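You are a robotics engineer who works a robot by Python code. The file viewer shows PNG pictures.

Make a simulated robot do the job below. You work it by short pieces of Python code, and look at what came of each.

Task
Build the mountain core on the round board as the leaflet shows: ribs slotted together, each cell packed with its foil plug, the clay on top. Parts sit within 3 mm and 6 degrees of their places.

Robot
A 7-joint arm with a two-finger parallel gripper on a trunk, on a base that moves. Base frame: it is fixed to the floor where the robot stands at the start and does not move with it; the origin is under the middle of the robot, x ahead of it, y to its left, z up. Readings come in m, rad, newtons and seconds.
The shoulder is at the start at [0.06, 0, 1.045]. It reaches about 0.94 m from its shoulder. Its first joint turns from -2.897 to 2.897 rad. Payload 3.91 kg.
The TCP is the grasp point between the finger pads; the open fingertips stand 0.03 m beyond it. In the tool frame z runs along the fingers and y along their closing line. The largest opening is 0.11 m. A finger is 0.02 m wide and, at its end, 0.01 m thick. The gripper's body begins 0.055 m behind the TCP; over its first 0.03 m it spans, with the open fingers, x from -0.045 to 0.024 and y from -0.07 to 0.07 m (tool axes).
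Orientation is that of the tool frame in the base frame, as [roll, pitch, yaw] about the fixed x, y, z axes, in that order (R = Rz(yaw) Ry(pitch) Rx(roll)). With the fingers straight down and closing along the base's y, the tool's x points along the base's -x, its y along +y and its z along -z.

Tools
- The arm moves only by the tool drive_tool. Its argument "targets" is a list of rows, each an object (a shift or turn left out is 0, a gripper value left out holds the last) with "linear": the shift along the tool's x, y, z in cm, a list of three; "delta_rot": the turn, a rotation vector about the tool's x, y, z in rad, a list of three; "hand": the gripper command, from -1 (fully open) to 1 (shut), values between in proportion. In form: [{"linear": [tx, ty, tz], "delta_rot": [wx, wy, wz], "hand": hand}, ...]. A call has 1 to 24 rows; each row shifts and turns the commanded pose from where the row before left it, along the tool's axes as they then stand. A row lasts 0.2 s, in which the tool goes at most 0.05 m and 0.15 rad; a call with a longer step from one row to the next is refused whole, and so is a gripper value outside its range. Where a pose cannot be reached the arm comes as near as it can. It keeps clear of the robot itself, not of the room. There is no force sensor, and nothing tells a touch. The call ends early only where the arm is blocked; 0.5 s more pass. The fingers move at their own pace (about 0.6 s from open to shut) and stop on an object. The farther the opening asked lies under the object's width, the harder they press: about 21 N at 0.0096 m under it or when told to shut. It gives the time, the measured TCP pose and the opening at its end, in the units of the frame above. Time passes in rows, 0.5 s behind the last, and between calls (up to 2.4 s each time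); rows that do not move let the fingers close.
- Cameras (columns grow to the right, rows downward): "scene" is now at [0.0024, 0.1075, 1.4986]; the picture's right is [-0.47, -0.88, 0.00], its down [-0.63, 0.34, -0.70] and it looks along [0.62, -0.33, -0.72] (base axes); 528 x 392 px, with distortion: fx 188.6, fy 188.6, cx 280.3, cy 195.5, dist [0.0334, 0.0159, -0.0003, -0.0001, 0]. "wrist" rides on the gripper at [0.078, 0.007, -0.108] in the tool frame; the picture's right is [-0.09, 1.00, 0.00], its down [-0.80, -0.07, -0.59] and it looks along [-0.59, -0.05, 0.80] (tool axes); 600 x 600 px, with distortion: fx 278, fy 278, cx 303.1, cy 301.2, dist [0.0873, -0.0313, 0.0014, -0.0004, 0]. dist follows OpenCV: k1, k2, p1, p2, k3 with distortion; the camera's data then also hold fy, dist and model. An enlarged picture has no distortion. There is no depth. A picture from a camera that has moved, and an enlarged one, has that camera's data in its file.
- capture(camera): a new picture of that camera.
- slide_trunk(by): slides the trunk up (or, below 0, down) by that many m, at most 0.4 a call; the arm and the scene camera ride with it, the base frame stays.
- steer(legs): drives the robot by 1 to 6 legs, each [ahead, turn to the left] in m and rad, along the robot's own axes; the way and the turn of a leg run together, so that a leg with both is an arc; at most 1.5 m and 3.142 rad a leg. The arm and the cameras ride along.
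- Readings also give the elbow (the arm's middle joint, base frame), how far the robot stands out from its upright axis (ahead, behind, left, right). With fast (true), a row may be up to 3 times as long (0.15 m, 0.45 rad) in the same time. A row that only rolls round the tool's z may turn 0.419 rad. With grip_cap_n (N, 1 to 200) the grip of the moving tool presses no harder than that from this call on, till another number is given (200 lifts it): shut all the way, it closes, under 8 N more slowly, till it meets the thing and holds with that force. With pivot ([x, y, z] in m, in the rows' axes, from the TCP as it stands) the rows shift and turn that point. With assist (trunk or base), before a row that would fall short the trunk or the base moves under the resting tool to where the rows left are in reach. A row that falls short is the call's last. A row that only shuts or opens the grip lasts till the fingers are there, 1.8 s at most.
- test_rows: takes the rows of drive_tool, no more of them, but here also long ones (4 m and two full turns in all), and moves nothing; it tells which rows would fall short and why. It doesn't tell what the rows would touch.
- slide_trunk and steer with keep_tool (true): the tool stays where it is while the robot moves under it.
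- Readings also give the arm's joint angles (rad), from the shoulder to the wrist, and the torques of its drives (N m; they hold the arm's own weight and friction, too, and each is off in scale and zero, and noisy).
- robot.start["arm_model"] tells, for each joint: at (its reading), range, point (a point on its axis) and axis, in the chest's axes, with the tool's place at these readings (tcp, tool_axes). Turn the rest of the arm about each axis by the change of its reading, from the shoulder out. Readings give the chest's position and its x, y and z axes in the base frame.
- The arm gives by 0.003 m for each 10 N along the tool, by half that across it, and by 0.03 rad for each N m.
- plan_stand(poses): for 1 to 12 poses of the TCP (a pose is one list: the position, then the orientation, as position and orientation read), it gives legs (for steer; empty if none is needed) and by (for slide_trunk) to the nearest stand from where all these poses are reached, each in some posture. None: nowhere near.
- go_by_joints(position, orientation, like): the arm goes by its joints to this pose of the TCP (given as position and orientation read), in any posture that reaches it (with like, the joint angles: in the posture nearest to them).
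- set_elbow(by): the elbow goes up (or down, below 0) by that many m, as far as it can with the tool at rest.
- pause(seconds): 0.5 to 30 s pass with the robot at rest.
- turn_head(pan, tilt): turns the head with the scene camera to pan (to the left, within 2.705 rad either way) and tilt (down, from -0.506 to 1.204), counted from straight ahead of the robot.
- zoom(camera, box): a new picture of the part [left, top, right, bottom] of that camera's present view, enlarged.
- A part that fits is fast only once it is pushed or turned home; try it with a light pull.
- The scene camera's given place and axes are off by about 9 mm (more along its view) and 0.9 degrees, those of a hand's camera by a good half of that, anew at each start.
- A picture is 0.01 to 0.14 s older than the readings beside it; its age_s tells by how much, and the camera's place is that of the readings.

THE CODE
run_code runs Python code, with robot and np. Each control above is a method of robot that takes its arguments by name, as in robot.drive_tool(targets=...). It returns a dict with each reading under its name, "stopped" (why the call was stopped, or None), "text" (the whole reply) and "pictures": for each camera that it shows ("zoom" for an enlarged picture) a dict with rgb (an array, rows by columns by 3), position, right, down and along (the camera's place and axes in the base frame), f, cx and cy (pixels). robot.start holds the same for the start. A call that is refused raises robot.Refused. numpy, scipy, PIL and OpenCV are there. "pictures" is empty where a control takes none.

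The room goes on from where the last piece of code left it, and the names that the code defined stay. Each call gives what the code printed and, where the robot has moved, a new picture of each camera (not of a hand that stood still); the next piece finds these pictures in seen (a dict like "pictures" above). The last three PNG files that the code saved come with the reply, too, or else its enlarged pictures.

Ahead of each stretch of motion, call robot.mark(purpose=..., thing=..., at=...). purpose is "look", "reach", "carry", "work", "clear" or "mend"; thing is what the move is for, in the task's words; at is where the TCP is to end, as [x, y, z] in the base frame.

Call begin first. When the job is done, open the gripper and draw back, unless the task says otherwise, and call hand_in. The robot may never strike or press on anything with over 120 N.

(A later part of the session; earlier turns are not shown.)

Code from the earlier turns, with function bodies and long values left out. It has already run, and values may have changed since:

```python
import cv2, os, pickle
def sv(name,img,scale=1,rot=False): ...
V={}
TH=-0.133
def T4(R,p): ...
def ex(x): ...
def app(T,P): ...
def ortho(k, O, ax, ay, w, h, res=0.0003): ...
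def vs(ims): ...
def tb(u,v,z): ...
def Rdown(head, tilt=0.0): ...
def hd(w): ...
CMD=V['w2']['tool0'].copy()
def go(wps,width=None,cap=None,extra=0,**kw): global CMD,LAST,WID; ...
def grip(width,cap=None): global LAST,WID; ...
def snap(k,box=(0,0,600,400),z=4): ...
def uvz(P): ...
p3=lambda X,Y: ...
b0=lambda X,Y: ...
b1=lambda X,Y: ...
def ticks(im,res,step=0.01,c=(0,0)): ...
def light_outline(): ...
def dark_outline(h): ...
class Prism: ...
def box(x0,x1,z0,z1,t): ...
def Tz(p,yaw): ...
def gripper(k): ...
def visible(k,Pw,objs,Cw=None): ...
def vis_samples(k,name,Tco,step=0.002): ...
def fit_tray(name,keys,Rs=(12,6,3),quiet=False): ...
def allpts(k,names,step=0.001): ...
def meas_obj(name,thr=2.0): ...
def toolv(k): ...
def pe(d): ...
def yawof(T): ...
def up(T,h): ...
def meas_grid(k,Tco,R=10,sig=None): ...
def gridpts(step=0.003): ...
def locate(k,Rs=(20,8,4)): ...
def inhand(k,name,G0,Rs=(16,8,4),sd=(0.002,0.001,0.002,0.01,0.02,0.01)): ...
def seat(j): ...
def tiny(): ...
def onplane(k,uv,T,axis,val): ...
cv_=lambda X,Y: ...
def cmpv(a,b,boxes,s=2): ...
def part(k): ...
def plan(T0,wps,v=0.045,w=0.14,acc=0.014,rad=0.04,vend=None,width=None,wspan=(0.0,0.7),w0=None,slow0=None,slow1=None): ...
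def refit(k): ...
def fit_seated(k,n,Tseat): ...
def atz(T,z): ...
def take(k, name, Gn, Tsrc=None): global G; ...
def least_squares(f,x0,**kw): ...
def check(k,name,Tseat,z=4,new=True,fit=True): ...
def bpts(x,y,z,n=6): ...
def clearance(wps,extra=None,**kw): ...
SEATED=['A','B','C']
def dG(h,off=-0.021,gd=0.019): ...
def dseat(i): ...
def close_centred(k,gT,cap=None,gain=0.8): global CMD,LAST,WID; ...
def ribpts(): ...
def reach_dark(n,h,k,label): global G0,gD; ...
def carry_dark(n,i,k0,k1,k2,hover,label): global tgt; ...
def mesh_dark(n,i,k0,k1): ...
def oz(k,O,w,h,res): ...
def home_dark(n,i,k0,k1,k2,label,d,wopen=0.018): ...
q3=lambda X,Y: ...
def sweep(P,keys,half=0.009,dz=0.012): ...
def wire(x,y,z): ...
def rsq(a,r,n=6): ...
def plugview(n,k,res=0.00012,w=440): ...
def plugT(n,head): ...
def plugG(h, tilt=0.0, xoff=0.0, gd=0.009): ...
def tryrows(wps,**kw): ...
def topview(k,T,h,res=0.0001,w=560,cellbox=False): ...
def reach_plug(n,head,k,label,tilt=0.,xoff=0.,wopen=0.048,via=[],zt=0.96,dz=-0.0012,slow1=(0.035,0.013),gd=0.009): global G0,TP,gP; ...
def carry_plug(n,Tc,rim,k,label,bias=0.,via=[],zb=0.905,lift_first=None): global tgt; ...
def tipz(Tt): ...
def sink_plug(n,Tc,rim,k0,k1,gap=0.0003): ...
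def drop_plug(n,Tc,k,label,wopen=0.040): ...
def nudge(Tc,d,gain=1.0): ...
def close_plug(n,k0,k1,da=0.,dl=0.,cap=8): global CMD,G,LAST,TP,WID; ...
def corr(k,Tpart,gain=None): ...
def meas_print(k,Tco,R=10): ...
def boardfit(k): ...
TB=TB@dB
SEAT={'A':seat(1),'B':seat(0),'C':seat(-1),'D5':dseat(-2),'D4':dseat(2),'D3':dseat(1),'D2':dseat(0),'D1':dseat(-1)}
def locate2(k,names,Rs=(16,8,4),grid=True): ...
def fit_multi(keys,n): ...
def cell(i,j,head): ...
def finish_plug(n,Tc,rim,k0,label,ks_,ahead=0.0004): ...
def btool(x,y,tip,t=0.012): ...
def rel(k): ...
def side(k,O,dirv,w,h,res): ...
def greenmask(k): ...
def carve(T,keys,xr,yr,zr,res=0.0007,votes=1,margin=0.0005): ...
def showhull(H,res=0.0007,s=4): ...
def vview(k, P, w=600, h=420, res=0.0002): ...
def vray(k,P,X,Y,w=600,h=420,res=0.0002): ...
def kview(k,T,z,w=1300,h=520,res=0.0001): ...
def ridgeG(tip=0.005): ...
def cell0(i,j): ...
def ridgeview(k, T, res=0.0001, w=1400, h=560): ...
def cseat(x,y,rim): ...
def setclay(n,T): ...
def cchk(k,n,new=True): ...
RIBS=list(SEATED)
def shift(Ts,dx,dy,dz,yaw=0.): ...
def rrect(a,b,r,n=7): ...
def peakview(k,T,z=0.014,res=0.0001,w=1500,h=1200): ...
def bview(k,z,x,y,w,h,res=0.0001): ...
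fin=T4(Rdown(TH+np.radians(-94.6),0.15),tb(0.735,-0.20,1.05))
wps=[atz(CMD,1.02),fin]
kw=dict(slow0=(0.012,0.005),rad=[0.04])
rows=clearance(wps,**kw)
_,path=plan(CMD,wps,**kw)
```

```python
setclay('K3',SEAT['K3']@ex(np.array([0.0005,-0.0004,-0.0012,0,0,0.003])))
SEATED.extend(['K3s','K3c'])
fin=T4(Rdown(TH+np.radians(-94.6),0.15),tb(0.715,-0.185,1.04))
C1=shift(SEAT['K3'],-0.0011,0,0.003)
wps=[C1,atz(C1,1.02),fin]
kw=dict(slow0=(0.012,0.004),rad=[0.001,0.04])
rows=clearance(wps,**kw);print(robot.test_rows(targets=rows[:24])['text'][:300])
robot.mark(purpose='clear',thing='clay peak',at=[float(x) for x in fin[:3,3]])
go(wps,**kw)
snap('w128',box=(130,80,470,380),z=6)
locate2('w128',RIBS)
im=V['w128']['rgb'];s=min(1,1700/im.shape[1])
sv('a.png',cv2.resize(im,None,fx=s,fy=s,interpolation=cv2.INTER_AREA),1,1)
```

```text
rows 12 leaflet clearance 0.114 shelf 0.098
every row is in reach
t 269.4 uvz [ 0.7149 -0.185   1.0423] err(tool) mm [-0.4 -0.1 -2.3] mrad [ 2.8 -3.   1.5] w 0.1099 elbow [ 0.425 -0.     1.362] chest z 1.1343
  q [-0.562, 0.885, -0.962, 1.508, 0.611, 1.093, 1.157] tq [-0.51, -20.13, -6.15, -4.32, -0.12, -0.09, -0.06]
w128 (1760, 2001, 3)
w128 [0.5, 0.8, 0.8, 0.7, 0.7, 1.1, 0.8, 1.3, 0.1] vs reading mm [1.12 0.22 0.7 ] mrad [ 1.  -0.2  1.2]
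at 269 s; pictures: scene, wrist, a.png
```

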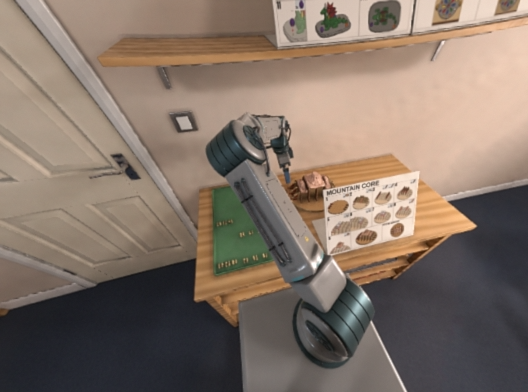

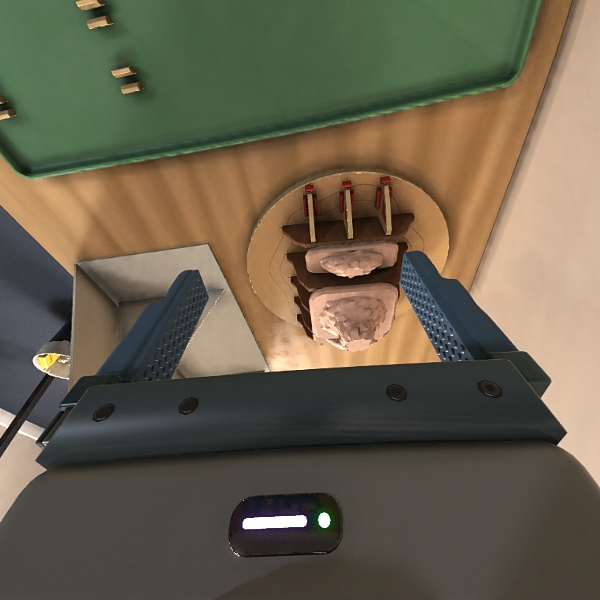

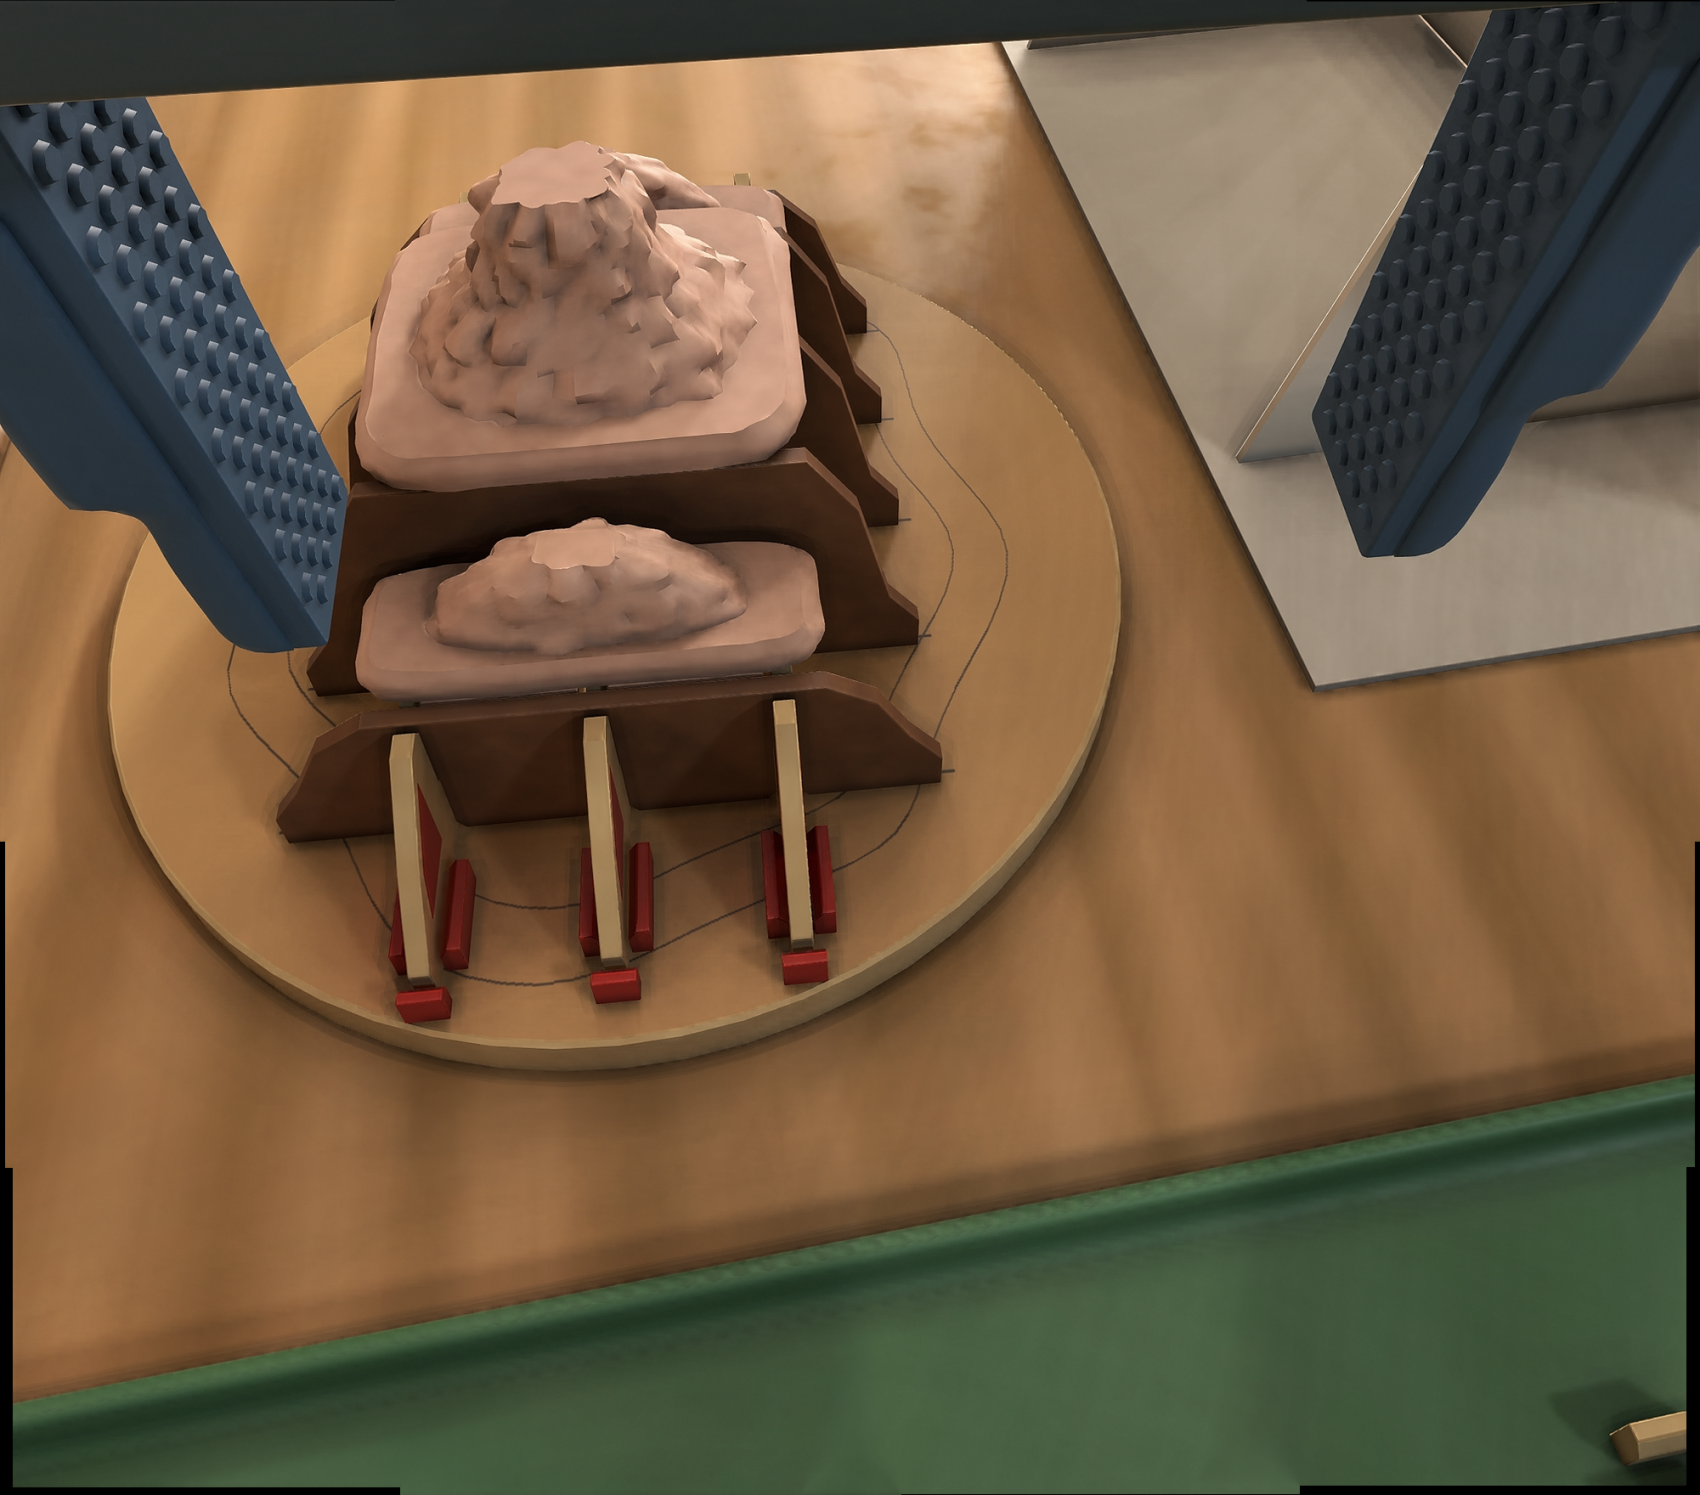

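```python
for n in RIBS:
    try: fit_multi(['w127','w128'],n)
    except Exception as e: print(n,e)
nom=lambda x,rim: cseat(x,0,rim)@ex(np.array([0,0,-0.0012,0,0,0]))
a=peakview('w128',nom(0,0.076),w=1400,h=1100);b=ridgeview('w128',nom(-0.063,0.046),h=500);c=ridgeview('w128',nom(0.063,0.058),h=500)
sv('a.png',vs([c,a,b]),0.8,0)
r=robot.zoom(camera='scene',box=[280,160,350,220]);z1=r['pictures']['zoom']['rgb']
r=robot.zoom(camera='scene',box=[318,165,426,260]);z2=r['pictures']['zoom']['rgb']
print(z1.shape,z2.shape)
sv('b.png',z1,2,0);sv('c.png',z2,2.5,0)
```

```text
A along,across,up mm [ 0.5   0.88 -0.15] lean,yaw mrad [6.5 4.8]
B along,across,up mm [ 0.48  0.44 -0.05] lean,yaw mrad [0.6 1.7]
C along,across,up mm [ 0.53  0.15 -0.35] lean,yaw mrad [-3.   0.1]
D5 along,across,up mm [ 0.52 -0.34 -0.27] lean,yaw mrad [-2.9  1.2]
D4 along,across,up mm [ 0.73 -0.28 -0.08] lean,yaw mrad [-11.7   7.4]
D3 along,across,up mm [ 0.66 -0.49 -0.01] lean,yaw mrad [-8.2  2.1]
D2 along,across,up mm [ 0.69 -0.48 -0.01] lean,yaw mrad [-5.8  2.5]
D1 along,across,up mm [ 0.55 -0.43 -0.52] lean,yaw mrad [-1.7 -0.7]
(393, 528, 3) (393, 528, 3)
at 269 s; pictures: a.png, b.png, c.png
```

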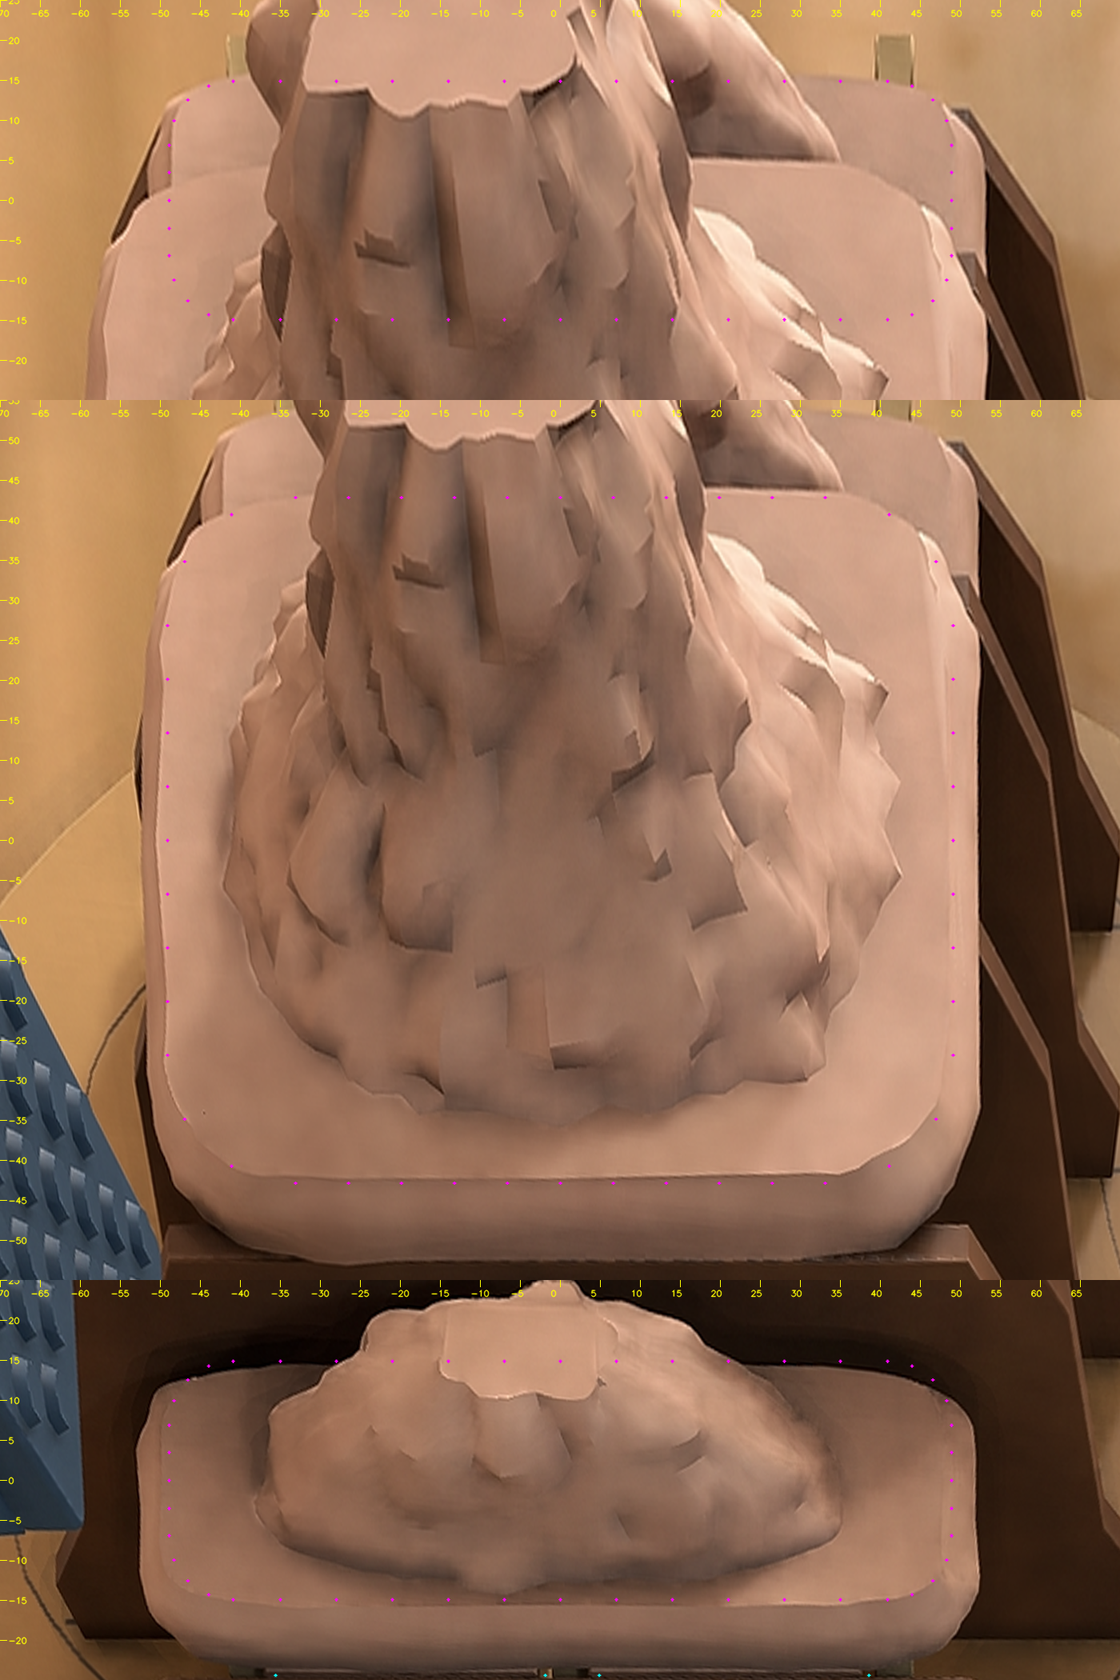

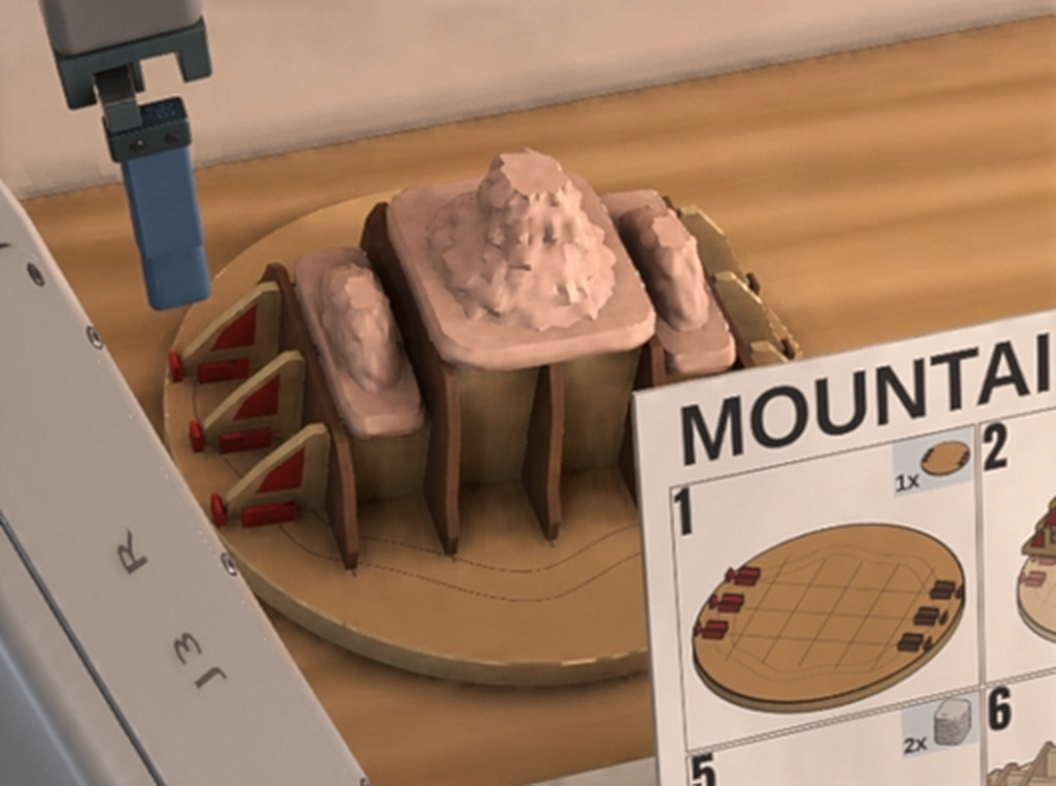

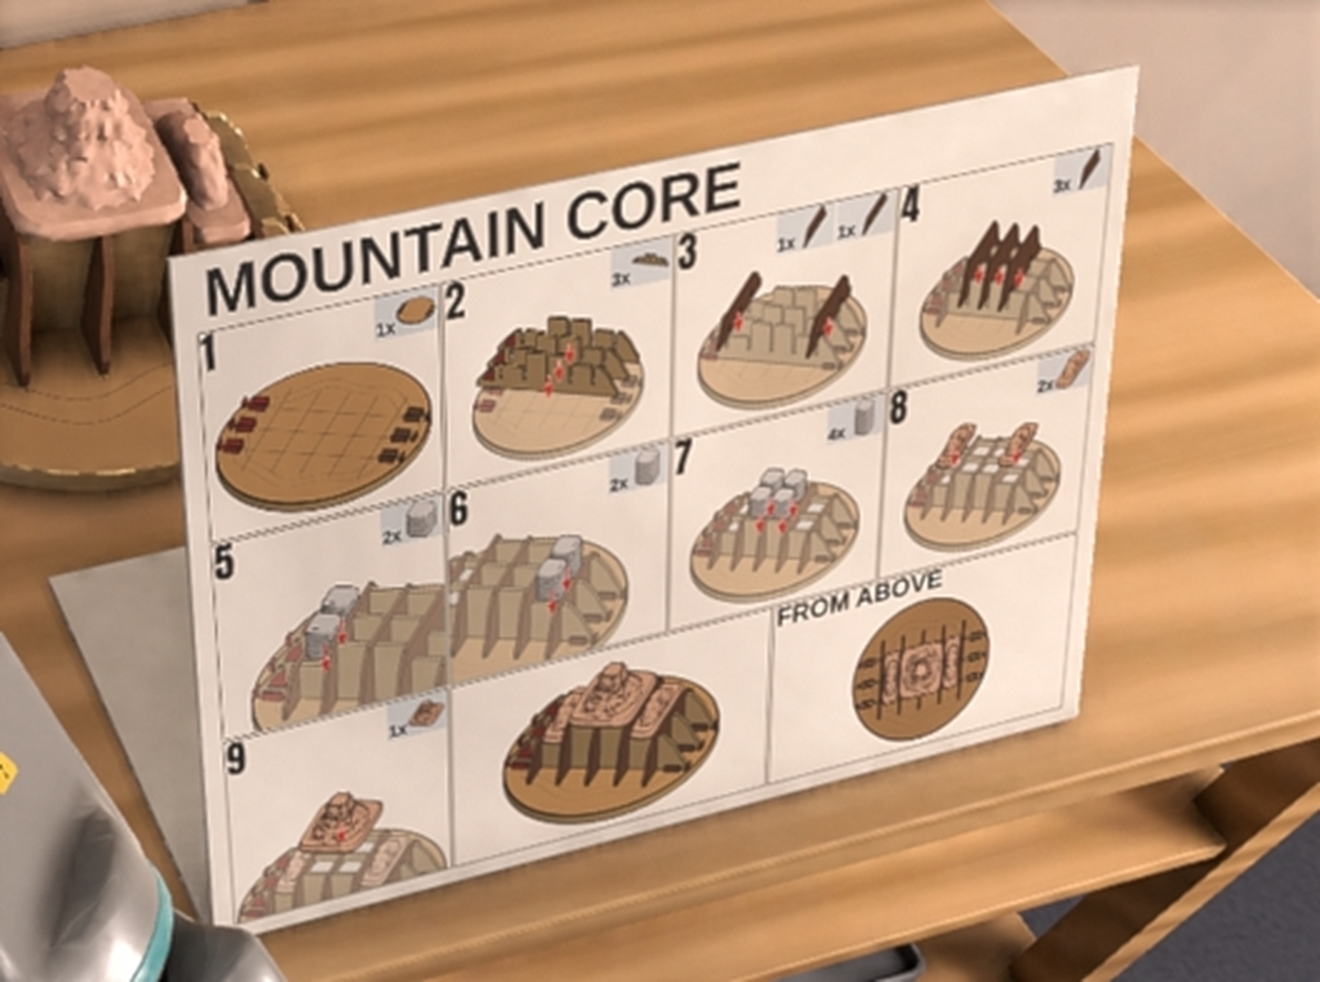

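Request:
hand_in()

```text
Handed in.
```

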